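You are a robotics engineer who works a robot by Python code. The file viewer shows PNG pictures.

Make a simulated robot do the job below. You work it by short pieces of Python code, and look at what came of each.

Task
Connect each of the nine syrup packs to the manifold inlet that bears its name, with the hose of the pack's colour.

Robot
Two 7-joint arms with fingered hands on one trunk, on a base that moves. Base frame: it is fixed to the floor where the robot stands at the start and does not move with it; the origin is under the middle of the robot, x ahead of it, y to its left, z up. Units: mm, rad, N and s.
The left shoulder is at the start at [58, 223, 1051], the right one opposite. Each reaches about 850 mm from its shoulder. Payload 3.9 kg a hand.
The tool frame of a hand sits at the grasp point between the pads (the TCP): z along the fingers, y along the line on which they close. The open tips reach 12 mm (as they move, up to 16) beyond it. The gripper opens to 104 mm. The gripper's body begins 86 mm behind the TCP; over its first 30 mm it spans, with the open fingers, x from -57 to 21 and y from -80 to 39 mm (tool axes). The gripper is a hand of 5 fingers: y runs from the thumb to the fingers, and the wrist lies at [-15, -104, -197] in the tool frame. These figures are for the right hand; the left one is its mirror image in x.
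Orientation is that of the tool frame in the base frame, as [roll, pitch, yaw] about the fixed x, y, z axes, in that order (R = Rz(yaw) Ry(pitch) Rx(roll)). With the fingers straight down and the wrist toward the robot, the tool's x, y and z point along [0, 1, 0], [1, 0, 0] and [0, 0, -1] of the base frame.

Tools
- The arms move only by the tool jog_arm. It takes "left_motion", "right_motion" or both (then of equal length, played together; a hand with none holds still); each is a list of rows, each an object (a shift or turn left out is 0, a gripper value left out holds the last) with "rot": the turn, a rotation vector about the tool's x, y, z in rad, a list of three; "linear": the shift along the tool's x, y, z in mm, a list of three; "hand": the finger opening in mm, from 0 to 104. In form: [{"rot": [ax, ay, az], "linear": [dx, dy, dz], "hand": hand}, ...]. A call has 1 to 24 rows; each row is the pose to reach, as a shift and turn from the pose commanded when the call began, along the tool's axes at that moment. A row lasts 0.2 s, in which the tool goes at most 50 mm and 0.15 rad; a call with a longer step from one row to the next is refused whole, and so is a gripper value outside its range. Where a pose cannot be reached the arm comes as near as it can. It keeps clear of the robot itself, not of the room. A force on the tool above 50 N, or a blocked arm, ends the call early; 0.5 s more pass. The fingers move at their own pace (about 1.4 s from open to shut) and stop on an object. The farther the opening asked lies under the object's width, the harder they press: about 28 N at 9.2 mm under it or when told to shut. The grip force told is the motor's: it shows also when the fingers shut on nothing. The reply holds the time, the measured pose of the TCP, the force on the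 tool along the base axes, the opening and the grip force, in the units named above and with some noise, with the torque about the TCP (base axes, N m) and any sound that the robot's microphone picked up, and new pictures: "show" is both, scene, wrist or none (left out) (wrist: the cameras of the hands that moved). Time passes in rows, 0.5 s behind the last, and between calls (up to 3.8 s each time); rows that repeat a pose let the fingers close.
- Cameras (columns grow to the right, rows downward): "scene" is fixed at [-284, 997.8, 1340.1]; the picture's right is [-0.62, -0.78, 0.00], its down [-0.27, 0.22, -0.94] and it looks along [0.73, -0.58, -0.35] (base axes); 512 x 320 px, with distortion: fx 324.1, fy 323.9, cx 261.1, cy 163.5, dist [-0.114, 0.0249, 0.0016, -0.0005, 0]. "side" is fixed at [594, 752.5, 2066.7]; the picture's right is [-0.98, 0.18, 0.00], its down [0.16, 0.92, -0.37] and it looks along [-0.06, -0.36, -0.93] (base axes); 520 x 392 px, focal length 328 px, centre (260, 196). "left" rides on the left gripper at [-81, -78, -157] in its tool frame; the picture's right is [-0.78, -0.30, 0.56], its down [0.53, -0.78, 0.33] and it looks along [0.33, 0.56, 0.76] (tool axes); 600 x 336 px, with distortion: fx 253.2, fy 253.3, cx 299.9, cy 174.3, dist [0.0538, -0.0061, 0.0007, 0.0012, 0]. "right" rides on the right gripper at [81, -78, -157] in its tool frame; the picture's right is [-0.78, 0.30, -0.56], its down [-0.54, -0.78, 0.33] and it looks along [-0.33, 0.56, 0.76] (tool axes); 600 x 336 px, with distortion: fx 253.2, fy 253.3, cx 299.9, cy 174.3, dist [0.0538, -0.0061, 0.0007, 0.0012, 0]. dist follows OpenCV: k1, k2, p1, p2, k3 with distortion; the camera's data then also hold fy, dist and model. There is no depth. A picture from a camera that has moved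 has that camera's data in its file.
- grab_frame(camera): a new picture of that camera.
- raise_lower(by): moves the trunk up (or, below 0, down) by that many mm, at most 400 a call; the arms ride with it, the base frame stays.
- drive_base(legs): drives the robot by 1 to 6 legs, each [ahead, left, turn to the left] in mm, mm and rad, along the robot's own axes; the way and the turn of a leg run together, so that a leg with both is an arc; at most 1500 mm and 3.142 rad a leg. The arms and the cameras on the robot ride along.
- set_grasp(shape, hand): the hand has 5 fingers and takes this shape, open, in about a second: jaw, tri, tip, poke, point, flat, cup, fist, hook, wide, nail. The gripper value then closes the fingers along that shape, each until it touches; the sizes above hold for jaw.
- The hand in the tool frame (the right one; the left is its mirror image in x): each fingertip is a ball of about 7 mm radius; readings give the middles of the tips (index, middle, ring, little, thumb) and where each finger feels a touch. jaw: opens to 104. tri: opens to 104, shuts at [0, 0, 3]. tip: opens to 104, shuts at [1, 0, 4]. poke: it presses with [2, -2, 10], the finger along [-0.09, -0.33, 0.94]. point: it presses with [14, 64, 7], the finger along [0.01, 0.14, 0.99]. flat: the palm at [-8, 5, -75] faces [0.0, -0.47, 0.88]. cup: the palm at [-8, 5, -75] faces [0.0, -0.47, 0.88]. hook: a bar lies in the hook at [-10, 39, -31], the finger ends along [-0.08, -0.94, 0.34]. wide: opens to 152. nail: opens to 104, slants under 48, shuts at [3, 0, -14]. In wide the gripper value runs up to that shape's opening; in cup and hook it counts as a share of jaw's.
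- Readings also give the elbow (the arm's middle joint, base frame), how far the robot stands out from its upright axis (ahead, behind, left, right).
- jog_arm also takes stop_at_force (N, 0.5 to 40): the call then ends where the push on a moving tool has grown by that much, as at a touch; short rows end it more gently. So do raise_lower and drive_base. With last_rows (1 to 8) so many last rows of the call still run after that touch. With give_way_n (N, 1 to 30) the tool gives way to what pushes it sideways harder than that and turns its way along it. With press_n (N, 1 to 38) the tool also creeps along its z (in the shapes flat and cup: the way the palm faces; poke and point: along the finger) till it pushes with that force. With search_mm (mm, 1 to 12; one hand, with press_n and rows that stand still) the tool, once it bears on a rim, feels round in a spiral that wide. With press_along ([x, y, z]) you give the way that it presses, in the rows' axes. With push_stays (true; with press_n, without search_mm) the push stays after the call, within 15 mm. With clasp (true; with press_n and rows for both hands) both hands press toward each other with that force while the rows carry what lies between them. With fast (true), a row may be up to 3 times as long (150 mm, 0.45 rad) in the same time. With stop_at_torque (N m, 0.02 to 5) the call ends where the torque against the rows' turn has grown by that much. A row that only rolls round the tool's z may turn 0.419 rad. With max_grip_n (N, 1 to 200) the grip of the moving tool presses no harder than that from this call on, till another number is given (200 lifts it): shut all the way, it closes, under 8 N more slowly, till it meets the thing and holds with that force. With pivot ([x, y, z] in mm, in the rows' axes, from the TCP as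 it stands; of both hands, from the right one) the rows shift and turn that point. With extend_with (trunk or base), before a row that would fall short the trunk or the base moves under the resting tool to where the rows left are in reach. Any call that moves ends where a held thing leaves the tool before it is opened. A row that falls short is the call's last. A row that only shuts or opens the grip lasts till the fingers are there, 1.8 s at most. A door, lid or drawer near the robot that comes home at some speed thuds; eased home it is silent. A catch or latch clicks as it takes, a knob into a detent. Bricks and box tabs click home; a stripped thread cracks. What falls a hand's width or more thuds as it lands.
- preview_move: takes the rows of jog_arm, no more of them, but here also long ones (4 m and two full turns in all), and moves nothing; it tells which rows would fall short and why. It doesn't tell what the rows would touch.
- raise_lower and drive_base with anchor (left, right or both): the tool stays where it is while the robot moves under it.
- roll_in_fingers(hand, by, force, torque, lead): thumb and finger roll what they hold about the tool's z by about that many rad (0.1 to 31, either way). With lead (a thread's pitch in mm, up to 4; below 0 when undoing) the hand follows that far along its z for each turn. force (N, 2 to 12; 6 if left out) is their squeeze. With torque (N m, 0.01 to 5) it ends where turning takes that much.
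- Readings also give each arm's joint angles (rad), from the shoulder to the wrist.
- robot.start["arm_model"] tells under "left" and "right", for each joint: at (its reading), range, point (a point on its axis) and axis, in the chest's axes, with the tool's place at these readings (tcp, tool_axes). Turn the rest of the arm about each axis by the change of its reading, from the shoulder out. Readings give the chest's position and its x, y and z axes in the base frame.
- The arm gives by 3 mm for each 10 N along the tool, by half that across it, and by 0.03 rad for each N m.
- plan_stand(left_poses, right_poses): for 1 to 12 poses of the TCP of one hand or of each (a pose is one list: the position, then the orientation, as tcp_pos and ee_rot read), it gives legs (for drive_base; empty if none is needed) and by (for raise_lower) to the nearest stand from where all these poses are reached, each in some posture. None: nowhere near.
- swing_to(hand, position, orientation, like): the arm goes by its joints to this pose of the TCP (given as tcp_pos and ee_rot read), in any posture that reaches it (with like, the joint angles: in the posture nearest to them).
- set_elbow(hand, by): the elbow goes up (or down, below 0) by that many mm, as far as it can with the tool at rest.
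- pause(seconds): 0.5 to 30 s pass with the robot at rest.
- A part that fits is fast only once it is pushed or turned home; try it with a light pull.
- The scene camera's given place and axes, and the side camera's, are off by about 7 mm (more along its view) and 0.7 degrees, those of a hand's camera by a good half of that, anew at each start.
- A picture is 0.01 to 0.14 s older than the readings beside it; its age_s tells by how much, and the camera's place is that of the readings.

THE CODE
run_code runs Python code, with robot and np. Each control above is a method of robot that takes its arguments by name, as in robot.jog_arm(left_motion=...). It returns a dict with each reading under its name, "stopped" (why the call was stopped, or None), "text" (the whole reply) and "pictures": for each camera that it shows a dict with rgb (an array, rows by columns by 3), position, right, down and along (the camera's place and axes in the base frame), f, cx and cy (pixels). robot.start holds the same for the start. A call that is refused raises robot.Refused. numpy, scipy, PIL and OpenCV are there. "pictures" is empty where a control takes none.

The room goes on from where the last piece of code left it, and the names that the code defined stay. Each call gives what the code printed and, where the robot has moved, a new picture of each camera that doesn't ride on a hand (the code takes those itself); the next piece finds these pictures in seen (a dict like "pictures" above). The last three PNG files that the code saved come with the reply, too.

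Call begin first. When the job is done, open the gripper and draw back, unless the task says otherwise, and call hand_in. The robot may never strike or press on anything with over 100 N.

Request:
begin()

```text
The code runs in /workdir/runs/start0.
time_s: 0.0
left_tcp_pos: [367.6, 459.4, 1300.1]
left_ee_rot: [-3.141, 0.0, 1.571]
left_wrist_force: [-0.1, -0.8, -0.5]
left_torque: [0.0, 0.02, -0.02]
left_gripper_width: 103.5
left_grasp_force: 0.1
left_shape: jaw
left_fingertips: [[-6.2, 57.6, 3.3], [10.7, 59.3, 3.6], [28.1, 59.9, 0.1], [42.9, 56.8, -19.2], [-0.2, -58.6, 1.4]]
left_joint angles: [0.213, 2.265, 0.67, 1.147, 2.103, -1.744, 0.045]
left_elbow: [63.9, 466.1, 1270.8]
right_tcp_pos: [297.7, 55.5, 1210.3]
right_ee_rot: [-3.14, 0.0, 1.571]
right_wrist_force: [0.2, 0.5, 0.2]
right_torque: [0.01, 0.02, 0.01]
right_gripper_width: 103.5
right_grasp_force: 0.0
right_shape: jaw
right_fingertips: [[6.9, 57.3, 2.3], [-11.2, 59.0, 2.9], [-28.3, 58.4, 0.1], [-42.5, 57.0, -18.7], [-0.7, -59.3, 1.7]]
right_joint angles: [2.576, 0.094, -1.126, 1.63, 1.812, -2.011, 1.634]
right_elbow: [269.5, -236.8, 1300.9]
trunk travel left (down, up): [-175.0, 216.0]
robot x, y, heading: [0.0, 0.2, -0.001]
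stands out: [444.0, 424.0, 545.0, 297.0]
chest position: [17.8, 3.0, 1056.5]
chest axes: [[0.986, -0.0003, -0.1669], [0.0, 1.0, -0.0021], [0.1669, 0.0021, 0.986]]
at 0 s; pictures: scene, side
```

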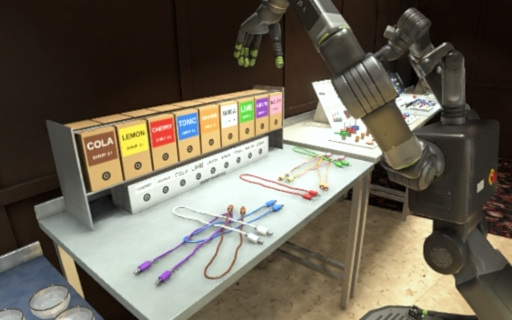

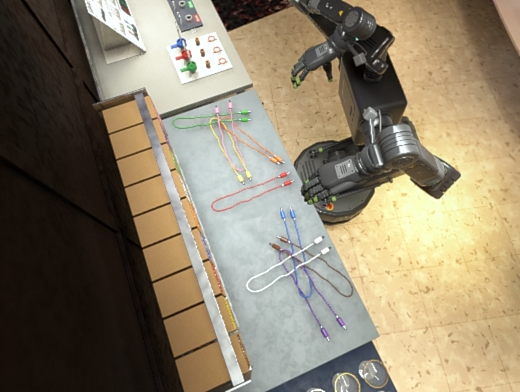

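```python
import numpy as np, cv2
from PIL import Image
print(robot.start.keys())
print(robot.start['arm_model'])
for k,p in robot.start['pictures'].items():
    print(k,{a:b for a,b in p.items() if a!='rgb'})
def save(p,name,scale=2,crop=None):
    im=p['rgb'] if isinstance(p,dict) else p
    if crop is not None:
        x0,y0,x1,y1=crop; im=im[y0:y1,x0:x1]
    im=cv2.resize(im,None,fx=scale,fy=scale,interpolation=cv2.INTER_CUBIC)
    Image.fromarray(im).save(name)
save(robot.start['pictures']['scene'],'a.png',4,(30,60,380,320))
r=robot.grab_frame(camera='left'); print(r.keys()); print({a:b for a,b in r['pictures']['left'].items() if a!='rgb'})
save(r['pictures']['left'],'b.png',2)
r=robot.grab_frame(camera='right')
save(r['pictures']['right'],'c.png',2)
```

```text
dict_keys(['stopped', 'text', 'time_s', 'left_tcp_pos', 'left_ee_rot', 'left_wrist_force', 'left_torque', 'left_gripper_width', 'left_grasp_force', 'left_shape', 'left_fingertips', 'left_joint angles', 'left_elbow', 'right_tcp_pos', 'right_ee_rot', 'right_wrist_force', 'right_torque', 'right_gripper_width', 'right_grasp_force', 'right_shape', 'right_fingertips', 'right_joint angles', 'right_elbow', 'trunk travel left (down, up)', 'robot x, y, heading', 'stands out', 'chest position', 'chest axes', 'pictures', 'arm_model'])
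{'left': {'at': [0.21258, 2.26509, 0.66968, 1.14633, 2.10382, -1.74376, 0.0459], 'range': [[-1.15192, 2.96706], [-0.40143, 2.56563], [-2.56563, 2.56563], [0.03491, 2.51327], [-2.86234, 2.86234], [-2.00713, 2.00713], [-3.00197, 3.00197]], 'point': [[39.5, 151.4, 0.9], [39.5, 220.9, 1.0], [26.1, 296.3, 62.6], [8.4, 464.2, 219.0], [53.7, 476.9, 305.9], [167.0, 467.3, 477.3], [207.0, 467.4, 439.5]], 'axis': [[0.0003, -1.0, -0.0021], [0.9774, -0.0001, 0.2113], [0.1355, -0.7672, -0.627], [0.7338, 0.5029, -0.4567], [-0.5508, 0.047, -0.8333], [-0.0305, -0.9989, -0.0362], [-0.7268, -0.0027, 0.6868]], 'slides': [False, False, False, False, False, False, False], 'tcp': [302.9, 452.9, 300.2], 'tool_axes': [[-0.001, 1.0, 0.0029], [0.9859, 0.0005, 0.1671], [0.1671, 0.003, -0.9859]]}, 'right': {'at': [2.57541, 0.09372, -1.12609, 1.62944, 1.8113, -2.01027, 1.63398], 'range': [[-1.15192, 2.96706], [-0.40143, 2.56563], [-2.56563, 2.56563], [0.03491, 2.51327], [-2.86234, 2.86234], [-2.00713, 2.00713], [-3.00197, 3.00197]], 'point': [[39.6, -155.7, 0.2], [39.6, -225.2, 0.1], [92.1, -234.6, 82.7], [208.1, -238.4, 281.4], [184.6, -152.0, 323.2], [112.9, 33.5, 375.4], [152.8, 33.7, 337.6]], 'axis': [[0.0003, -1.0, -0.0021], [0.8442, 0.0014, -0.5361], [0.5338, -0.0951, 0.8403], [-0.7835, -0.4295, 0.4491], [-0.349, 0.9021, 0.2539], [0.686, 0.0613, 0.725], [0.7263, 0.0028, -0.6874]], 'slides': [False, False, False, False, False, False, False], 'tcp': [248.6, 49.2, 198.3], 'tool_axes': [[-0.0008, 1.0, 0.0032], [0.9861, 0.0003, 0.1664], [0.1664, 0.0033, -0.9861]]}}
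scene {'position': array([-284. ,  997.8, 1340.1]), 'right': array([-0.6246, -0.781 ,  0.    ]), 'down': array([-0.274 ,  0.2192, -0.9364]), 'along': array([ 0.7313, -0.5849, -0.3509]), 'f': 324.1, 'cx': 261.1, 'cy': 163.5, 'fy': 323.9, 'dist': array([-0.114 ,  0.0249,  0.0016, -0.0005,  0.    ]), 'model': 'radial', 'age_s': 0.039}
right {'position': array([ 218.9,  135. , 1367. ]), 'right': array([ 0.2973, -0.7759,  0.5565]), 'down': array([-0.777 , -0.5353, -0.3314]), 'along': array([ 0.555 , -0.3338, -0.762 ]), 'f': 253.2, 'cx': 299.9, 'cy': 174.3, 'fy': 253.3, 'dist': array([ 0.0538, -0.0061,  0.0007,  0.0012,  0.    ]), 'model': 'radial', 'age_s': 0.043}
left {'position': array([ 290.6,  377.4, 1456.5]), 'right': array([-0.2948, -0.7769, -0.5563]), 'down': array([-0.7775,  0.5335, -0.3331]), 'along': array([ 0.5556,  0.3343, -0.7613]), 'f': 253.2, 'cx': 299.9, 'cy': 174.3, 'fy': 253.3, 'dist': array([ 0.0538, -0.0061,  0.0007,  0.0012,  0.    ]), 'model': 'radial', 'age_s': 0.037}
side {'position': array([ 594. ,  752.5, 2066.7]), 'right': array([-0.9845,  0.1754,  0.    ]), 'down': array([ 0.1631,  0.9157, -0.3672]), 'along': array([-0.0644, -0.3615, -0.9302]), 'f': 327.6, 'cx': 260.0, 'cy': 196.0, 'age_s': 0.038}
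dict_keys(['stopped', 'text', 'taken', 'pictures'])
{'position': array([ 290.6,  377.4, 1456.5]), 'right': array([-0.2948, -0.7769, -0.5563]), 'down': array([-0.7775,  0.5335, -0.3331]), 'along': array([ 0.5556,  0.3343, -0.7613]), 'f': 253.2, 'cx': 299.9, 'cy': 174.3, 'fy': 253.3, 'dist': array([ 0.0538, -0.0061,  0.0007,  0.0012,  0.    ]), 'model': 'radial', 'age_s': 0.037}
at 0 s; pictures: a.png, b.png, c.png
```

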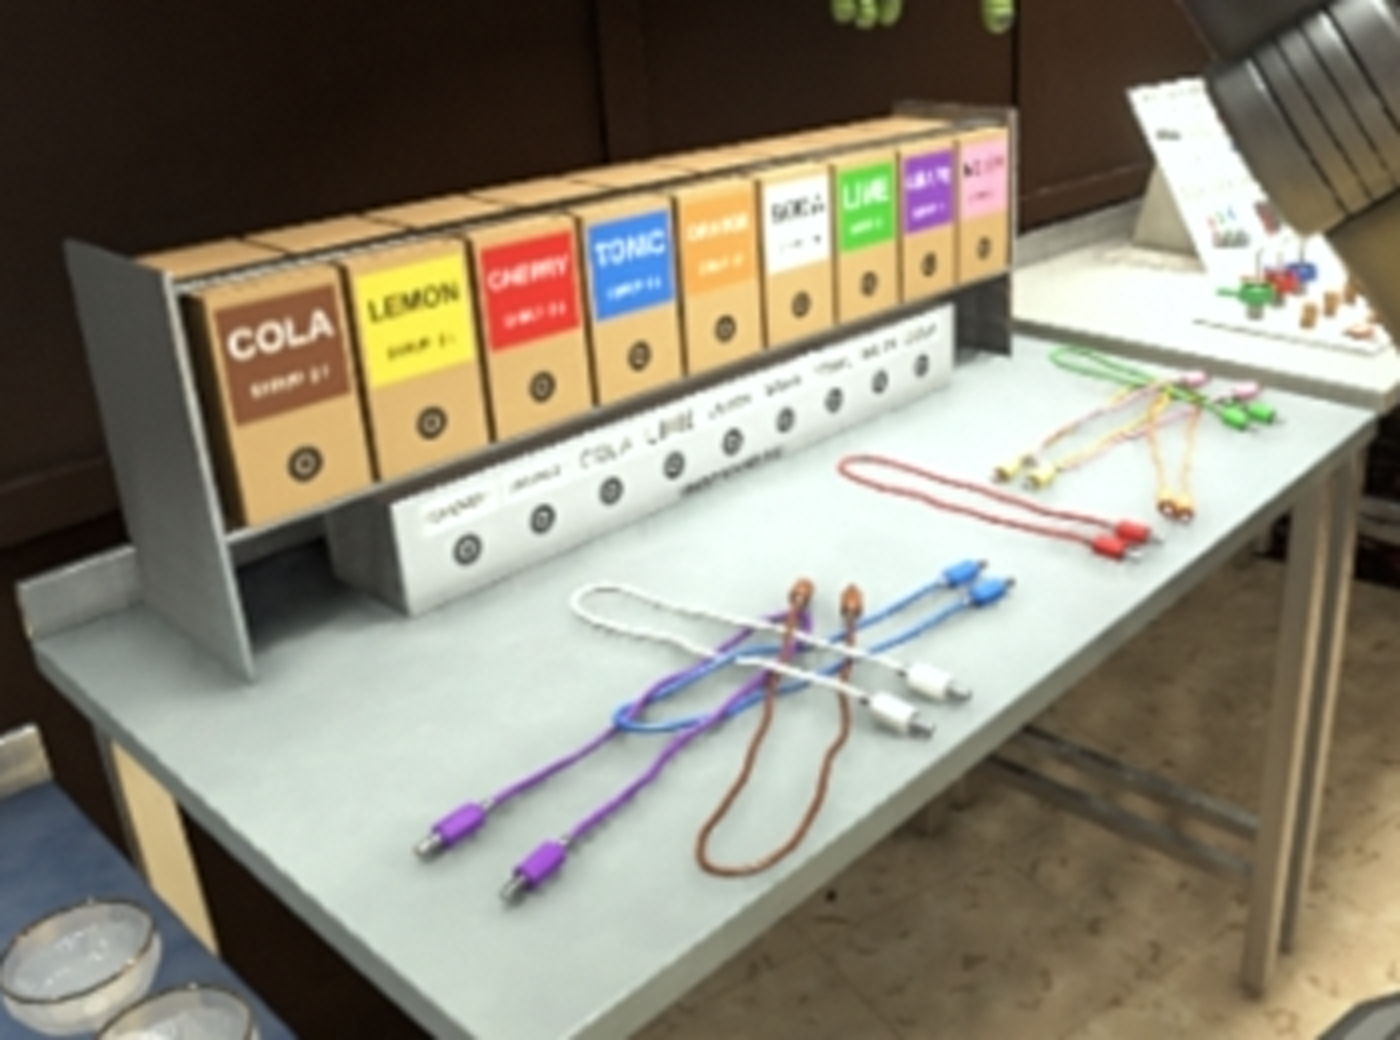

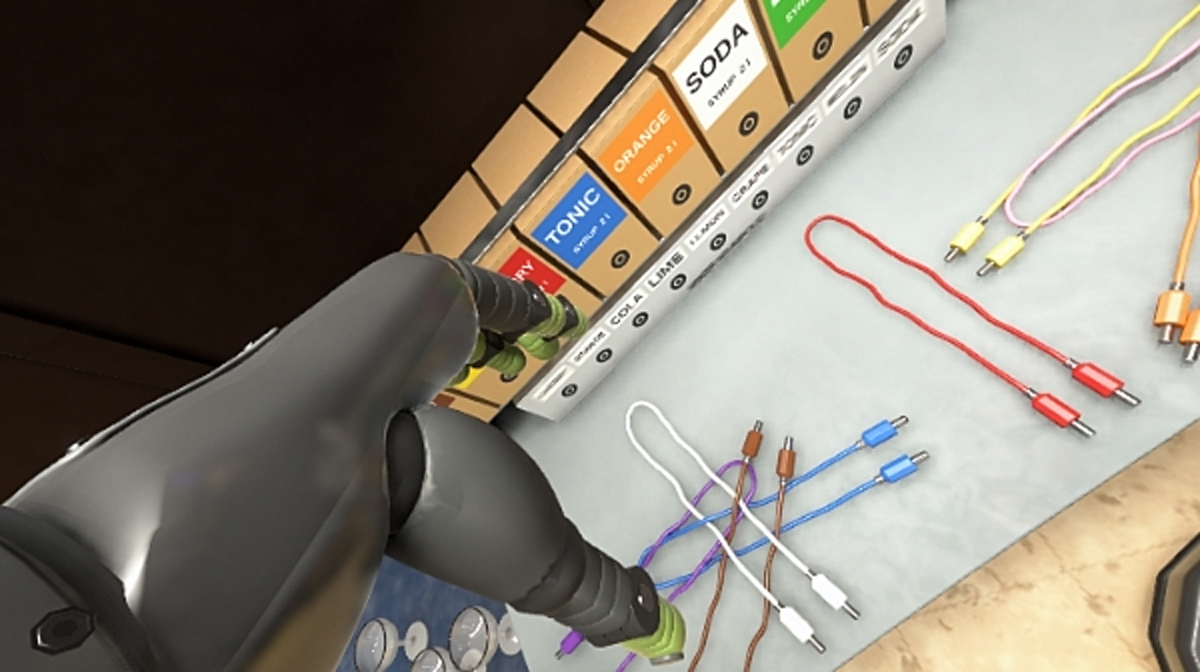

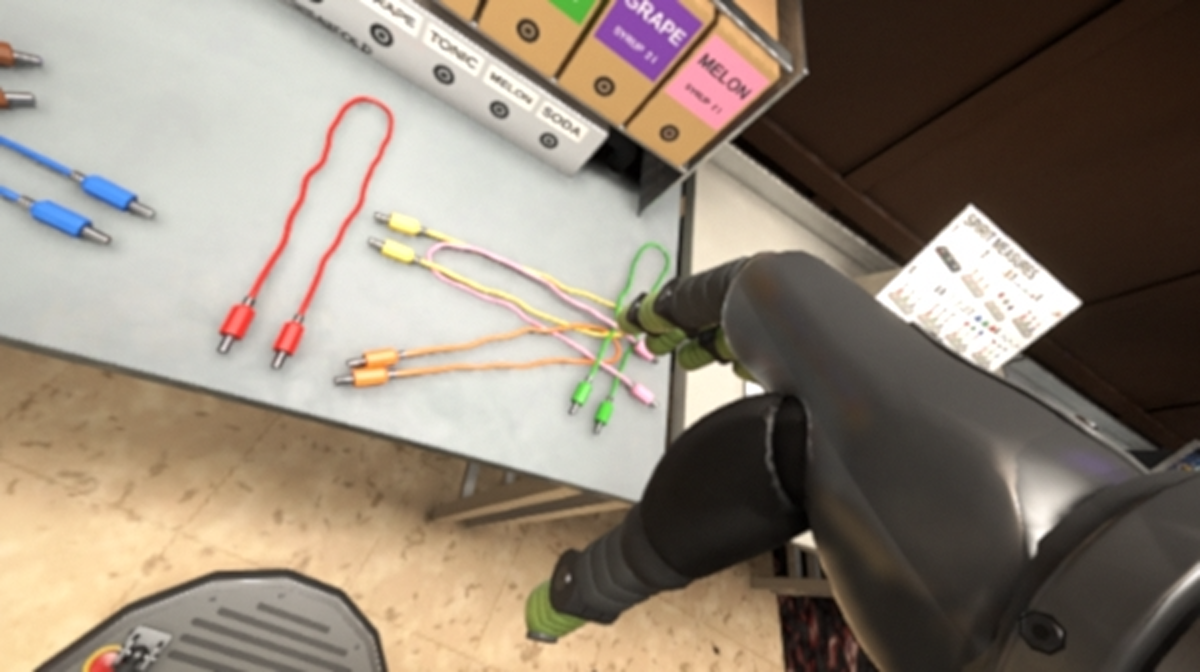

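```python
from scipy.spatial.transform import Rotation as Rot
from scipy.optimize import least_squares
def K(p): return np.array([[p['f'],0,p['cx']],[0,p.get('fy',p['f']),p['cy']],[0,0,1.]])
def D(p): return np.array(p.get('dist',np.zeros(5)),float)
def Rc(p): return np.array([p['right'],p['down'],p['along']],float).T
def ray(p,uv):
    n=cv2.undistortPoints(np.array([[uv]],float),K(p),D(p))[0,0]
    d=Rc(p)@np.array([n[0],n[1],1.]); return np.array(p['position'],float),d/np.linalg.norm(d)
def proj(p,X):
    X=np.atleast_2d(np.array(X,float))
    c=(X-p['position'])@Rc(p)
    uv,_=cv2.projectPoints(c,np.zeros(3),np.zeros(3),K(p),D(p))
    return uv[:,0,:].squeeze()
def onplane(p,uv,z,n=(0,0,1)):
    o,d=ray(p,uv); n=np.array(n,float); t=(z-o@n)/(d@n); return o+t*d
def tri(obs):
    A=np.zeros((3,3));b=np.zeros(3);rs=[]
    for p,uv in obs:
        o,d=ray(p,uv);M=np.eye(3)-np.outer(d,d);A+=M;b+=M@o;rs.append((o,M))
    X=np.linalg.solve(A,b)
    return X,[round(float(np.linalg.norm(M@(X-o))),1) for o,M in rs]
np.set_printoptions(precision=1,suppress=True,linewidth=160)
P0=robot.start['pictures']; L=P0['left'];Rr=P0['right'];S=P0['scene'];SD=P0['side']
def sc(u,v): return (30+(u+.5)/4-.5,60+(v+.5)/4-.5)
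def h(u,v): return ((u+.5)/2-.5,(v+.5)/2-.5)
packS=[(305,463),(431,422),(541,386),(638,355),(725,328),(801,303),(869,283),(929,264),(984,247)]
manS=[(467,549),(542,518),(610,491),(674,464),(732,441),(785,420),(834,400),(879,382),(921,365)]
packL={3:(620,259),4:(682,194),5:(748,123),6:(822,45)}
packR={6:(528,30),7:(604,86),8:(669,133)}
manL={0:(569,389),1:(603,355),2:(640,319),3:(678,281),4:(717,241),5:(760,199),6:(805,154),7:(852,107),8:(903,56)}
manR={5:(380,34),6:(443,74),7:(499,109),8:(548,141)}
for nm,a,b,c in (('pack',packS,packL,packR),('man',manS,manL,manR)):
    for i in range(9):
        o=[(S,sc(*a[i]))]
        if i in b:o.append((L,h(*b[i])))
        if i in c:o.append((Rr,h(*c[i])))
        if len(o)>1: print(nm,i,*tri(o))
print('red',tri([(L,h(1097,380)),(Rr,h(289,337)),(S,sc(1131,531))]))
print('red',tri([(L,h(1056,411)),(Rr,h(237,321)),(S,sc(1109,546))]))
print('blue',tri([(L,h(880,433)),(Rr,h(108,193)),(S,sc(962,573))]))
print('blue',tri([(L,h(898,469)),(Rr,h(58,218)),(S,sc(988,591))]))
save(SD,'a.png',4,(140,80,400,392))
```

```text
pack 3 [733.4 513.3 986.8] [0.0, 0.0]
pack 4 [759.9 407.7 985.4] [0.6, 0.6]
pack 5 [786.2 302.9 985.7] [1.2, 1.2]
pack 6 [812.4 197.8 985.2] [1.4, 2.6, 2.0]
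pack 7 [841.6  92.9 983.7] [0.1, 0.1]
pack 8 [867.6 -13.5 983. ] [0.6, 0.6]
man 0 [686.3 704.6 872.3] [2.0, 2.0]
man 1 [703.  631.5 872.9] [1.7, 1.7]
man 2 [722.  557.5 870.5] [0.5, 0.5]
man 3 [739.5 482.5 871.3] [0.1, 0.1]
man 4 [758.6 408.2 870.3] [0.1, 0.1]
man 5 [777.3 333.4 869.9] [0.9, 2.1, 2.0]
man 6 [795.9 258.2 869.2] [1.5, 2.9, 1.8]
man 7 [815.2 183.2 867.9] [1.9, 3.3, 1.7]
man 8 [833.2 107.9 867.1] [2.9, 3.6, 0.8]
red (array([406.1, 207.7, 843.6]), [5.4, 2.3, 4.8])
red (array([395.9, 247. , 844.9]), [5.3, 2.5, 4.3])
blue (array([441.3, 377.8, 843.9]), [2.9, 2.0, 1.4])
blue (array([402.5, 383.2, 844.9]), [3.0, 2.0, 1.6])
at 0 s; pictures: a.png
```

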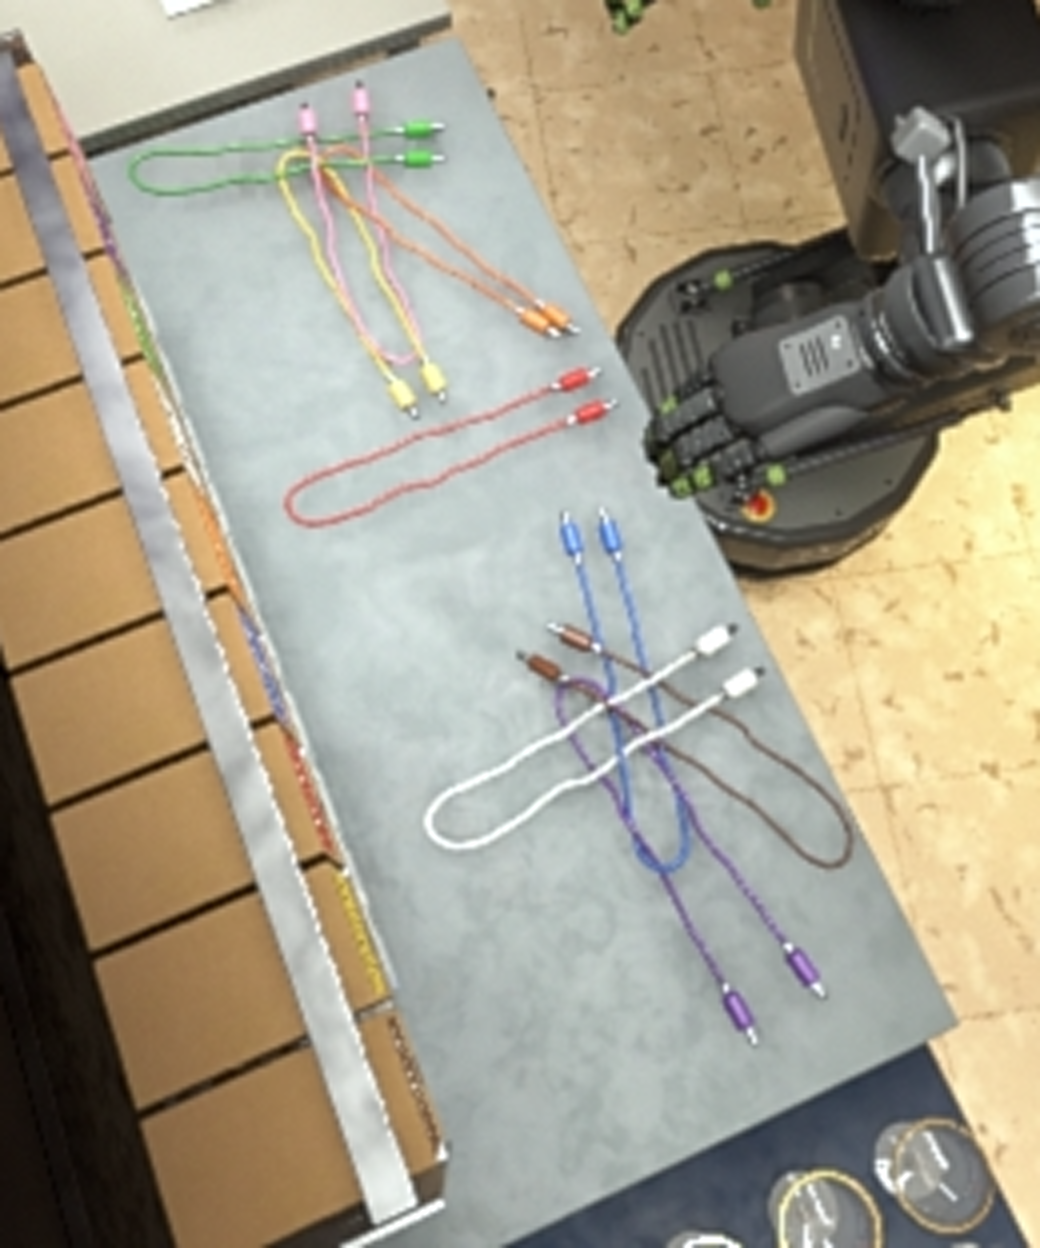

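```python
ims=[]
for shp in ['tri','tip','nail']:
    r=robot.set_grasp(shape=shp,hand='left'); print(shp,'open',r['left_gripper_width'],r['left_fingertips'])
    for w in (40,18):
        r=robot.jog_arm(left_motion=[{'hand':w}]*2,show='both'); print(shp,w,r['left_gripper_width'],r['left_fingertips'])
    a=r['pictures']['left']['rgb']; b=cv2.resize(r['pictures']['scene']['rgb'][0:84,215:315],None,fx=4,fy=4,interpolation=cv2.INTER_CUBIC)
    ims.append(np.hstack([a,b]))
save(np.vstack(ims),'a.png',1.3)
print(r['text'])
```

```text
tri open 102.1 [[-8.1, 57.9, 2.6], [8.8, 59.4, 3.8], [25.1, -7.4, -49.9], [35.9, -9.1, -54.6], [-0.2, -58.6, 1.4]]
tri 40 40.1 [[-7.8, 26.3, 3.6], [9.3, 26.8, 4.6], [24.9, -6.4, -55.9], [36.6, -8.2, -62.1], [0.1, -28.6, 2.8]]
tri 18 17.0 [[-8.1, 16.2, 4.5], [9.7, 15.6, 3.8], [24.9, -6.4, -55.9], [36.3, -7.9, -61.6], [0.0, -16.4, 3.4]]
tip open 102.6 [[-1.5, 57.8, 3.1], [9.3, -3.9, -43.3], [24.9, -6.4, -55.9], [36.3, -7.9, -61.6], [-1.2, -59.6, 1.8]]
tip 40 38.1 [[-0.3, 25.6, 4.5], [9.1, -4.1, -46.0], [24.9, -6.4, -55.9], [36.3, -7.9, -61.6], [-0.6, -28.5, 3.7]]
tip 18 16.1 [[-1.1, 15.6, 3.3], [9.1, -4.1, -46.0], [25.5, -6.6, -55.1], [36.7, -8.1, -61.7], [-0.6, -16.4, 3.4]]
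nail open 99.4 [[0.2, 56.6, 2.9], [9.1, -4.1, -46.0], [25.5, -6.6, -55.1], [36.7, -8.1, -61.7], [-0.2, -57.7, 1.4]]
nail 40 39.8 [[-2.1, 26.8, -14.5], [9.1, -4.1, -46.0], [25.3, -7.0, -55.3], [36.1, -7.9, -62.7], [-1.1, -27.6, -14.8]]
nail 18 18.1 [[-3.1, 16.2, -14.6], [9.1, -4.1, -46.0], [25.3, -7.0, -55.3], [36.1, -7.9, -62.7], [-2.0, -17.0, -14.5]]
time_s: 14.2
left_tcp_pos: [368.6, 456.5, 1300.8]
left_ee_rot: [-3.141, 0.0, 1.571]
left_wrist_force: [-0.5, -0.1, -0.2]
left_mean force: [0.02, -0.08, 0.32]
left_torque: [-0.01, -0.04, 0.01]
left_gripper_width: 18.1
left_grasp_force: 0.1
left_shape: nail
left_fingertips: [[-3.1, 16.2, -14.6], [9.1, -4.1, -46.0], [25.3, -7.0, -55.3], [36.1, -7.9, -62.7], [-2.0, -17.0, -14.5]]
left_joint angles: [0.211, 2.269, 0.672, 1.141, 2.107, -1.745, 0.047]
left_elbow: [63.8, 468.0, 1273.1]
right_tcp_pos: [297.5, 56.0, 1210.5]
right_ee_rot: [-3.14, 0.002, 1.571]
right_wrist_force: [-0.2, 1.0, -0.2]
right_mean force: [-0.06, 0.02, 0.1]
right_torque: [0.0, -0.02, 0.05]
right_gripper_width: 103.5
right_grasp_force: 0.1
right_shape: jaw
right_fingertips: [[6.9, 57.3, 2.3], [-11.2, 59.0, 2.9], [-28.3, 58.4, 0.1], [-42.5, 57.0, -18.7], [-0.7, -59.3, 1.7]]
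right_joint angles: [2.576, 0.091, -1.126, 1.627, 1.812, -2.011, 1.634]
right_elbow: [272.5, -237.9, 1300.9]
left joints allow a turn about the tool's z of: [0.873, -1.396]
trunk travel left (down, up): [-175.0, 216.0]
robot x, y, heading: [0.0, 0.2, -0.001]
stands out: [427.0, 424.0, 544.0, 296.0]
chest position: [17.7, 3.0, 1056.5]
chest axes: [[0.986, -0.0003, -0.1669], [0.0, 1.0, -0.0021], [0.1669, 0.002, 0.986]]
at 14 s; pictures: scene, side, a.png
```

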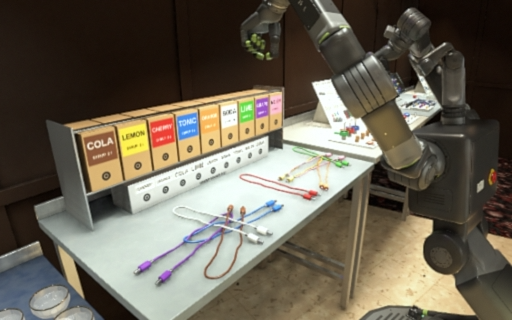

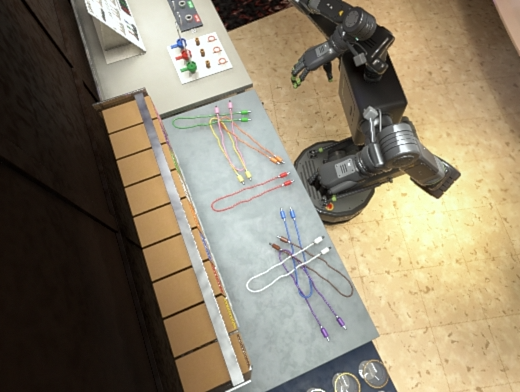

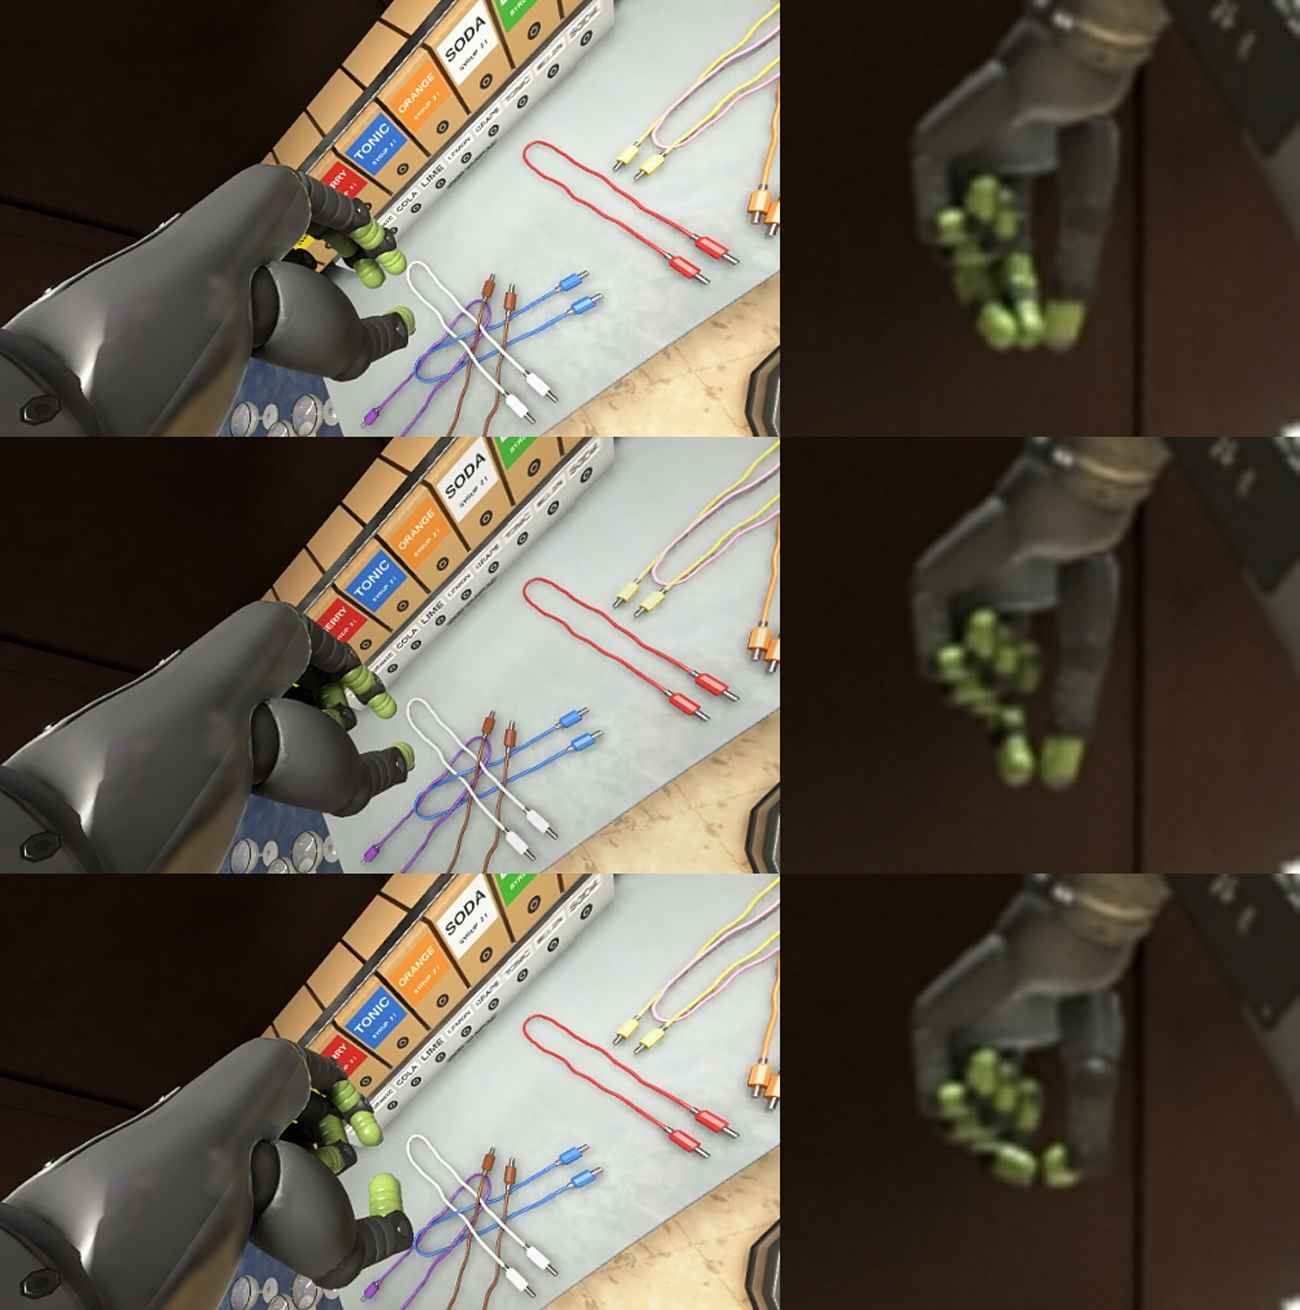

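```python
AM=robot.start['arm_model']
state={'r':r}
def Rm(rpy): return Rot.from_euler('xyz',rpy).as_matrix()
def rpy(R): return Rot.from_matrix(R).as_euler('xyz')
def rv(v): return Rot.from_rotvec(v).as_matrix()
def chest(r=None):
    r=r or state['r']; return np.array(r['chest position'],float),np.array(r['chest axes'],float).T
def fkc(hand,q,full=False):
    m=AM[hand]; R=np.eye(3);p=np.zeros(3);pts=[];axs=[]
    for i in range(7):
        a=np.array(m['axis'][i]);a=a/np.linalg.norm(a);c=np.array(m['point'][i])
        pts.append(R@c+p);axs.append(R@a)
        th=q[i]-m['at'][i];Kx=np.array([[0,-a[2],a[1]],[a[2],0,-a[0]],[-a[1],a[0],0]])
        Ri=np.eye(3)+np.sin(th)*Kx+(1-np.cos(th))*Kx@Kx
        p=p+R@(c-Ri@c);R=R@Ri
    T=np.array(m['tool_axes']).T
    out=(R@np.array(m['tcp'])+p,R@T)
    return out+(np.array(pts),np.array(axs)) if full else out
def fk(hand,q,ch=None):
    c,C=ch or chest(); p,R,pts,axs=fkc(hand,q,True); return c+C@p,C@R,pts@C.T+c
for hd in('left','right'):
    p,R,pts=fk(hd,r[hd+'_joint angles']); print(hd,p,r[hd+'_tcp_pos'],np.round(rpy(R),3).tolist(),pts[3],r[hd+'_elbow'])
    print(np.round((pts-p)@R,0))
# manifold line
M=np.array([[686.3,704.6],[703,631.5],[722,557.5],[739.5,482.5],[758.6,408.2],[777.3,333.4],[795.9,258.2],[815.2,183.2],[833.2,107.9]])
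d=np.polyfit(np.arange(9),M,1)[0]; print(d,np.linalg.norm(d))
tv=np.array([-d[0],-d[1],0])/np.linalg.norm(d); nv=np.array([tv[1],-tv[0],0]); print(nv.round(4).tolist(),np.degrees(np.arctan2(nv[1],nv[0])))
W=np.array([nv,tv,[0,0,1]]).T
def tb(X): return np.array(X)@W
def bs(x): return W@np.array(x,float)
def sd(u,v): return (140+(u+.5)/4-.5,80+(v+.5)/4-.5)
for nm,uv in dict(cornerL=(957,1025),cornerR=(455,40),green=(420,128),pink=(360,100),purple=(738,1010),purple2=(805,972),white=(740,683),red=(590,412),orange=(555,318)).items():
    print(nm,tb(onplane(SD,sd(*uv),835)))
```

```text
left [ 366.4  455.3 1302.7] [368.6, 456.5, 1300.8] [3.14, 0.001, 1.572] [  62.8  466.8 1271. ] [63.8, 468.0, 1273.1]
[[-300. -310.  252.]
 [-231. -310.  252.]
 [-156. -313.  189.]
 [  12. -304.   31.]
 [  24. -245.  -47.]
 [  15. -104. -197.]
 [  15.  -71. -153.]]
right [ 295.5   53.2 1210.4] [297.5, 56.0, 1210.5] [-3.14, -0.0, 1.571] [ 269.7 -234.  1299.9] [272.5, -237.9, 1300.9]
[[-206. -239.  160.]
 [-275. -239.  160.]
 [-284. -173.   87.]
 [-287.  -26.  -89.]
 [-201.  -42. -134.]
 [ -15. -104. -197.]
 [ -15.  -71. -153.]]
[ 18.5 -74.7] 76.91387752256126
[0.9707, 0.2405, 0.0] 13.915192409485332
cornerL [395.7 785.9 835. ]
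cornerR [ 371.9 -353.3  835. ]
green [ 456.7 -257.5  835. ]
pink [ 504.1 -320.3  835. ]
purple [563.1 698.2 835. ]
purple2 [494.9 694.9 835. ]
white [426.  445.8 835. ]
red [433.8 134.8 835. ]
orange [420.4  21.9 835. ]
at 14 s; pictures: none, as the robot has not moved
```

```python
up=np.array([0,0,1.])
def Rgrasp(hand,psi,th,roll=0):
    # psi: heading of plug tip relative to panel normal (deg), th tilt (deg)
    psi=np.radians(psi);th=np.radians(th)
    a=np.cos(psi)*nv+np.sin(psi)*tv
    x=np.cos(th)*a+np.sin(th)*up; z=np.sin(th)*a-np.cos(th)*up
    if hand=='left': x=-x
    return rv(a*np.radians(roll))@np.array([x,np.cross(z,x),z]).T
def ik(hand,p,R,q0,ch=None,iters=60,margin=0.03,null=0.0):
    c,C=ch or chest(); pc=C.T@(p-c);Rc_=C.T@R
    rg=np.array(AM[hand]['range']);lo=rg[:,0]+margin;hi=rg[:,1]-margin;q=np.clip(np.array(q0,float),lo,hi)
    for it in range(iters):
        pp,RR,pts,axs=fkc(hand,q,True)
        E=Rc_@RR.T; w=Rot.from_matrix(E).as_rotvec()
        e=np.r_[(pc-pp)/300,w]
        if np.linalg.norm(e)<1e-3 and (null==0 or it>10): break
        J=np.vstack([np.cross(axs,pp-pts).T/300,axs.T])
        free=np.ones(7)
        for k in range(3):
            Jf=J*free; Ji=Jf.T@np.linalg.inv(Jf@Jf.T+1e-3*np.eye(6)); dq=Ji@e
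            if null and it<iters-15:
                g=-((q-(lo+hi)/2)/((hi-lo)/2))**5*null; dq=dq+(np.diag(free)-Ji@Jf)@g
            bad=((q<=lo+1e-6)&(dq<0))|((q>=hi-1e-6)&(dq>0))
            if not bad.any():break
            free[bad]=0
        m=np.abs(dq).max()
        if m>0.4:dq*=0.4/m
        q=np.clip(q+dq,lo,hi)
    return q,np.linalg.norm(e)
def jmargin(hand,q):
    rg=np.array(AM[hand]['range']);return np.minimum(q-rg[:,0],rg[:,1]-q).min()
def chest_at(n,t,dz=0):
    c0=np.array([17.8,3,1056.5+dz]);C0=np.array(robot.start['chest axes']).T
    return bs([n,t,0])+W@c0,W@C0
rng=np.random.default_rng(0)
def sols(hand,p,R,ch,N=15):
    rg=np.array(AM[hand]['range']);out=[]
    for k in range(N):
        q,e=ik(hand,p,R,rng.uniform(rg[:,0],rg[:,1])*0.8,ch,null=0.3)
        if e<5e-3: out.append(q)
    return out
ch=chest_at(120,0,150)
import time;t0=time.time()
for hand,t in (('left',223),):
  for n,psis in((815,[0]),(480,[0,45,90,135,180,-135,-90,-45])):
    for psi in psis:
        S_=sols(hand,bs([n,t,860]),Rgrasp(hand,psi,38),ch)
        S_.sort(key=lambda q:-jmargin(hand,q))
        print(hand,n,psi,len(S_))
        for q in S_[:5]: print('   ',np.round(q,2).tolist(),round(jmargin(hand,q),2),tb(fk(hand,q,ch)[2][3]))
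print(time.time()-t0)
```

```text
left 815 0 5
    [1.55, 0.33, -1.92, 1.15, -2.45, 1.42, -0.21] 0.41 [ 486.7  311.1 1135.9]
    [0.84, -0.04, -0.31, 1.15, -0.65, -1.43, 2.07] 0.37 [395.8 206.  956.6]
    [0.81, -0.18, -0.07, 1.15, -0.86, -1.32, 1.95] 0.22 [386.2 162.6 955.2]
    [0.81, -0.2, -0.04, 1.15, -0.89, -1.31, 1.93] 0.2 [385.2 156.7 955.9]
    [0.81, -0.23, -0.0, 1.15, 2.22, 1.29, -1.22] 0.18 [384.4 150.5 957. ]
left 480 0 8
    [-0.21, -0.11, -0.38, 2.36, 2.12, 1.52, -1.3] 0.16 [ 73.3 182.1 891.9]
    [-0.18, -0.02, -0.43, 2.36, -0.99, -1.61, 1.9] 0.16 [ 83.9 210.1 886. ]
    [-0.17, -0.0, -0.44, 2.36, -0.98, -1.63, 1.91] 0.16 [ 85.8 214.6 885.3]
    [-0.24, -0.16, -0.35, 2.36, -1.04, -1.47, 1.81] 0.16 [ 67.9 165.  896.5]
    [-0.24, -0.16, -0.35, 2.36, -1.04, -1.47, 1.81] 0.16 [ 67.6 163.8 896.9]
left 480 45 2
    [1.71, 0.28, -2.23, 1.97, -1.63, 1.83, 1.19] 0.17 [ 495.5  300.4 1180.7]
    [1.71, 0.29, -2.22, 1.97, -1.64, 1.84, 1.19] 0.17 [ 495.2  301.3 1179.5]
left 480 90 2
    [1.71, 0.35, -2.17, 1.59, -1.17, 1.75, 1.39] 0.26 [ 490.1  319.8 1179.7]
    [1.65, 0.38, -2.08, 1.59, -1.23, 1.81, 1.41] 0.2 [ 485.6  329.2 1163.6]
left 480 135 3
    [1.67, 0.55, -2.1, 1.39, -0.84, 1.61, 1.66] 0.4 [ 464.   379.9 1169.4]
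    [1.39, 0.62, -1.63, 1.39, -1.12, 1.83, 1.81] 0.18 [ 437.5  398.1 1103.3]
    [1.31, 0.62, -1.52, 1.39, 1.96, -1.89, -1.3] 0.12 [ 430.7  398.2 1086.7]
left 480 180 8
    [1.32, 0.93, -1.57, 1.5, -0.9, 1.41, 2.17] 0.6 [ 370.9  474.1 1114. ]
    [1.24, 0.93, -1.46, 1.5, -0.96, 1.45, 2.2] 0.56 [ 365.5  473.6 1101.5]
    [1.04, 0.89, -1.14, 1.5, -1.1, 1.57, 2.27] 0.44 [ 350.5  466.9 1064.4]
    [1.03, 0.89, -1.14, 1.5, 2.03, -1.57, -0.87] 0.44 [ 350.4  466.8 1064. ]
    [0.89, 0.83, -0.91, 1.5, 1.92, -1.68, -0.82] 0.33 [ 340.2  455.9 1035.4]
left 480 -135 8
    [0.77, 1.26, -1.06, 1.85, 2.13, -0.85, -0.49] 0.67 [ 251.7  530.2 1109.5]
    [1.17, 1.29, -1.53, 1.85, -0.85, 0.75, 2.55] 0.46 [ 269.5  533.2 1141.6]
    [0.2, 0.63, 0.05, 1.85, 1.51, -1.58, -0.29] 0.43 [206.4 416.7 936.5]
    [-0.96, 2.34, 0.1, 1.85, 0.59, 0.64, 1.4] 0.2 [ 392.8  457.2 1281.9]
    [0.2, 0.65, 0.03, 1.84, -1.61, 1.55, 2.85] 0.15 [206.  422.9 941.1]
left 480 -90 11
    [-0.11, 1.4, -0.42, 2.25, -2.54, 0.3, -1.79] 0.26 [ 177.5  545.6 1135.7]
    [-0.11, 1.4, -0.42, 2.25, -2.54, 0.3, -1.79] 0.26 [ 177.5  545.6 1135.7]
    [-0.05, 1.42, -0.49, 2.25, 0.54, -0.29, 1.42] 0.26 [ 181.8  546.5 1140.6]
    [-0.31, 1.21, -0.11, 2.25, 0.91, -0.45, 0.93] 0.26 [ 140.9  529.9 1087.5]
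    [-0.21, 1.35, -0.29, 2.25, 0.71, -0.34, 1.21] 0.26 [ 166.7  542.5 1122.5]
left 480 -45 0
4.420631170272827
at 14 s; pictures: none, as the robot has not moved
```

```python
def upd(r):
    if 'left_tcp_pos' in r: state['r']=r
    if r.get('stopped'): print('STOPPED:',r['stopped'])
    for ln in r['text'].split('\n'):
        if any(k in ln.lower() for k in('sound','heard','click','thud','short','microphone')): print('  >>',ln)
    return r
def pose(hand,r=None):
    r=r or state['r']; return np.array(r[hand+'_tcp_pos'],float),Rm(r[hand+'_ee_rot'])
def basepose():
    x,y,hd=state['r']['robot x, y, heading'];return np.array([x,y,0.]),hd
YAW=np.arctan2(nv[1],nv[0])
def drive_to(n,t,**kw):
    p,hd=basepose(); d=bs([n,t,0])-p; c,s=np.cos(hd),np.sin(hd); dy=YAW-hd
    loc=[c*d[0]+s*d[1],-s*d[0]+c*d[1]]
    if abs(dy)>0.02:
        r=upd(robot.drive_base(legs=[[0,0,float(dy)]],**kw)); return drive_to(n,t,**kw)
    r=upd(robot.drive_base(legs=[[float(loc[0]),float(loc[1]),0.]],**kw)); p,hd=basepose(); print('base',tb(p),round(np.degrees(hd-YAW),2)); return r
state['r']=r
r=upd(robot.set_grasp(shape='tip',hand='left'))
r=upd(robot.set_grasp(shape='tip',hand='right'))
r=upd(robot.raise_lower(by=100))
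r=drive_to(80,0)
print(r['text'])
```

```text
base [75.   2.1  0. ] 0.01
time_s: 21.2
left_tcp_pos: [317.9, 552.8, 1401.0]
left_ee_rot: [3.14, -0.001, 1.815]
left_wrist_force: [0.5, 0.2, 0.7]
left_torque: [0.05, -0.04, 0.01]
left_gripper_width: 101.1
left_grasp_force: 0.0
left_shape: tip
left_fingertips: [[0.8, 59.2, 2.2], [9.1, -4.1, -46.0], [25.3, -7.0, -55.3], [37.7, -7.6, -61.6], [0.6, -59.5, 1.4]]
left_joint angles: [-0.002, 2.285, 0.702, 1.1, 2.096, -1.693, 0.033]
left_elbow: [11.8, 481.3, 1380.7]
right_tcp_pos: [348.6, 145.6, 1308.5]
right_ee_rot: [3.14, -0.003, 1.817]
right_wrist_force: [-0.2, -0.4, 0.0]
right_torque: [0.0, -0.02, 0.03]
right_gripper_width: 104.2
right_grasp_force: 0.0
right_shape: tip
right_fingertips: [[-0.3, 57.8, 1.8], [-8.9, -3.9, -46.5], [-25.2, -7.3, -54.4], [-35.5, -7.7, -62.3], [0.1, -60.0, 1.8]]
right_joint angles: [2.382, 0.096, -1.131, 1.609, 1.714, -2.009, 1.573]
right_elbow: [380.3, -145.2, 1391.5]
trunk travel left (down, up): [-275.0, 117.0]
robot x, y, heading: [72.3, 20.1, 0.243]
stands out: [434.0, 382.0, 541.0, 298.0]
chest position: [57.9, 18.5, 1158.5]
chest axes: [[0.9687, 0.243, -0.0499], [-0.2434, 0.9699, -0.0021], [0.0479, 0.0142, 0.9987]]
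at 21 s; pictures: scene, side
```

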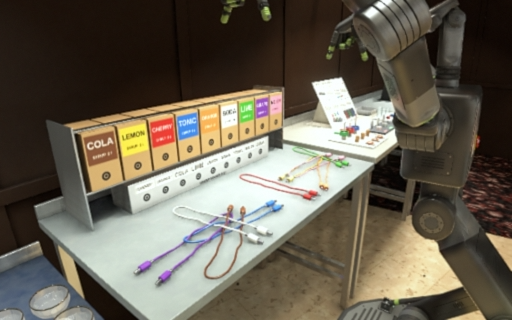

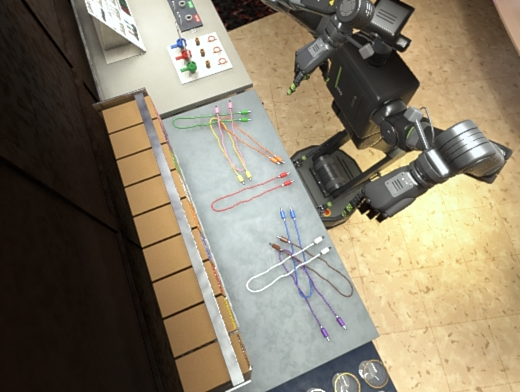

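```python
for hand,p,psi in (('right',[520,-260,1080],60),('left',[520,300,1080],-60)):
    S_=sols(hand,bs(p),Rgrasp(hand,psi,38),chest(),40)
    S_.sort(key=lambda q:-jmargin(hand,q))
    print(hand,state['r'][hand+'_joint angles'])
    for q in S_[:20]: print('   ',np.round(q,2).tolist(),round(jmargin(hand,q),2),tb(fk(hand,q)[2][3]))
```

```text
right [2.382, 0.096, -1.131, 1.609, 1.714, -2.009, 1.573]
    [2.07, 1.44, -1.77, 2.32, -2.0, 1.06, -1.37] 0.2 [ 159.6 -543.1 1180.4]
    [1.77, 1.44, -1.45, 2.32, -2.0, 1.1, -1.39] 0.2 [ 162.8 -543.1 1168.4]
    [1.45, 1.43, -1.11, 2.32, -2.01, 1.14, -1.41] 0.2 [ 166.6 -542.6 1154.8]
    [0.8, 1.26, -0.36, 2.32, -2.05, 1.35, -1.52] 0.2 [ 187.8 -530.7 1091.8]
    [-0.12, 1.94, 0.27, 2.32, -1.99, 0.76, -1.2] 0.2 [ 141.8 -524.4 1275.2]
    [0.76, 1.23, -0.3, 2.32, -2.06, 1.38, -1.54] 0.2 [ 192.  -527.  1081.1]
    [-0.63, 1.73, 0.9, 2.32, -1.99, 0.99, -1.34] 0.2 [ 154.4 -541.7 1201.8]
    [-0.6, 1.74, 0.86, 2.32, -1.99, 0.99, -1.33] 0.2 [ 153.9 -541.5 1204.1]
    [-0.1, 1.97, 0.24, 2.32, -1.99, 0.73, -1.18] 0.2 [ 140.9 -521.1 1283.8]
    [1.77, 1.44, -1.46, 2.32, 1.14, -1.1, 1.75] 0.2 [ 162.6 -543.2 1168.6]
    [1.66, 1.44, -1.34, 2.32, 1.14, -1.11, 1.74] 0.2 [ 163.8 -543.  1164.2]
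    [1.62, 1.44, -1.3, 2.32, 1.14, -1.12, 1.74] 0.2 [ 164.3 -543.  1162.6]
    [-0.04, 2.13, 0.09, 2.32, 1.11, -0.57, 2.08] 0.19 [ 137.6 -497.6 1329.8]
    [-0.04, 2.15, 0.08, 2.32, 1.1, -0.54, 2.11] 0.19 [ 137.5 -493.4 1336.4]
    [-0.04, 2.16, 0.07, 2.32, 1.1, -0.54, 2.11] 0.19 [ 137.5 -492.8 1337.3]
    [-0.41, 1.77, 0.65, 2.32, 1.16, -0.94, 1.84] 0.19 [ 150.7 -539.4 1219.3]
    [0.82, 1.28, -0.4, 2.32, 1.09, -1.33, 1.63] 0.19 [ 185.4 -532.6 1097.9]
    [0.74, 1.21, -0.28, 2.32, 1.07, -1.4, 1.59] 0.19 [ 194.1 -525.1 1075.9]
    [0.73, 1.19, -0.26, 2.32, 1.07, -1.42, 1.58] 0.19 [ 196.  -523.2 1071.4]
    [0.71, 1.17, -0.23, 2.32, 1.06, -1.44, 1.57] 0.19 [ 199.1 -520.1 1064.1]
left [-0.002, 2.285, 0.702, 1.1, 2.096, -1.693, 0.033]
    [-0.82, 1.62, 1.12, 2.26, -1.92, 1.01, -1.52] 0.25 [ 131.1  551.3 1173.2]
    [0.06, 2.2, -0.1, 2.26, -1.94, 0.4, -1.18] 0.25 [ 116.6  491.7 1347.5]
    [-0.5, 1.64, 0.78, 2.26, 1.22, -0.98, 1.63] 0.25 [ 129.4  551.  1180.6]
    [-0.02, 1.75, 0.23, 2.26, 1.24, -0.86, 1.68] 0.25 [ 121.9  546.8 1217.4]
    [-0.7, 1.63, 0.99, 2.26, 1.22, -1.0, 1.62] 0.25 [ 130.6  551.2 1175.5]
    [0.08, 2.08, -0.05, 2.26, 1.24, -0.52, 1.86] 0.25 [ 114.4  511.7 1316. ]
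    [-0.04, 1.73, 0.26, 2.26, 1.24, -0.87, 1.67] 0.25 [ 122.7  547.5 1213.1]
    [-0.17, 1.68, 0.42, 2.26, 1.23, -0.93, 1.65] 0.25 [ 125.8  549.7 1196.8]
    [0.95, 1.49, -0.61, 2.26, -1.94, 1.09, -1.56] 0.25 [ 138.6  550.7 1146.3]
    [0.07, 2.16, -0.08, 2.26, 1.21, -0.44, 1.93] 0.25 [ 115.6  498.3 1338.1]
    [0.54, 1.01, 0.07, 2.26, 1.05, -1.57, 1.35] 0.25 [ 198.7  502.7 1013. ]
    [0.54, 1.01, 0.07, 2.26, 1.06, -1.56, 1.35] 0.25 [ 197.3  504.2 1015. ]
    [1.2, 1.51, -0.87, 2.26, -1.93, 1.07, -1.55] 0.25 [ 136.3  551.1 1154.1]
    [0.06, 2.19, -0.1, 2.26, 1.2, -0.41, 1.96] 0.25 [ 116.4  492.8 1346. ]
    [1.33, 1.51, -1.01, 2.26, -1.93, 1.06, -1.55] 0.25 [ 135.5  551.2 1157.1]
    [0.07, 2.09, -0.05, 2.26, 1.23, -0.51, 1.87] 0.25 [ 114.4  510.1 1319. ]
    [1.01, 1.5, -0.68, 2.26, 1.2, -1.09, 1.58] 0.25 [ 137.9  550.8 1148.7]
    [1.23, 1.51, -0.9, 2.26, 1.21, -1.07, 1.59] 0.25 [ 136.1  551.1 1154.8]
    [2.6, -0.32, 2.32, 2.26, 1.94, 1.09, 1.95] 0.08 [ 286.7  136.  1411.5]
    [2.6, -0.32, 2.32, 2.26, -1.2, -1.09, -1.19] 0.08 [ 286.7  135.8 1411.5]
at 21 s; pictures: none, as the robot has not moved
```

```python
def swing(hand,p,R,like):
    return upd(robot.swing_to(hand=hand,position=[float(v) for v in p],orientation=[float(v) for v in rpy(R)],like=[float(v) for v in like]))
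def show(hand):
    r=state['r'];p,R=pose(hand)
    print(hand,'tcp',tb(p),'q',r[hand+'_joint angles'],'elbow',tb(r[hand+'_elbow']),'F',tb(r[hand+'_wrist_force']),'w',r[hand+'_gripper_width'],'g',r[hand+'_grasp_force'],'t',r['time_s'])
r=swing('right',bs([520,-260,1120]),Rgrasp('right',60,38),[0.9,1.3,-0.5,2.3,1.1,-1.3,1.65]);show('right')
r=swing('left',bs([540,280,1100]),Rgrasp('left',-45,38),[0.7,1.0,-0.2,2.2,0.8,-1.5,1.5]);show('left')
a=robot.grab_frame(camera='left')['pictures']['left'];b=robot.grab_frame(camera='right')['pictures']['right']
save(a,'a.png');save(b,'b.png')
```

```text
right tcp [ 520.4 -259.8 1120.3] q [1.297, 1.358, -0.782, 2.279, 1.225, -1.306, 1.662] elbow [ 185.8 -539.8 1143.4] F [ 0.1 -0.4 -0.1] w 104.2 g 0.0 t 24.2
left tcp [ 540.1  280.4 1100.4] q [1.04, 1.141, -0.532, 2.297, 0.934, -1.628, 1.841] elbow [ 229.5  519.1 1094.3] F [-0.6 -0.4 -0.4] w 101.1 g 0.0 t 27.8
at 28 s; pictures: scene, side, a.png, b.png
```

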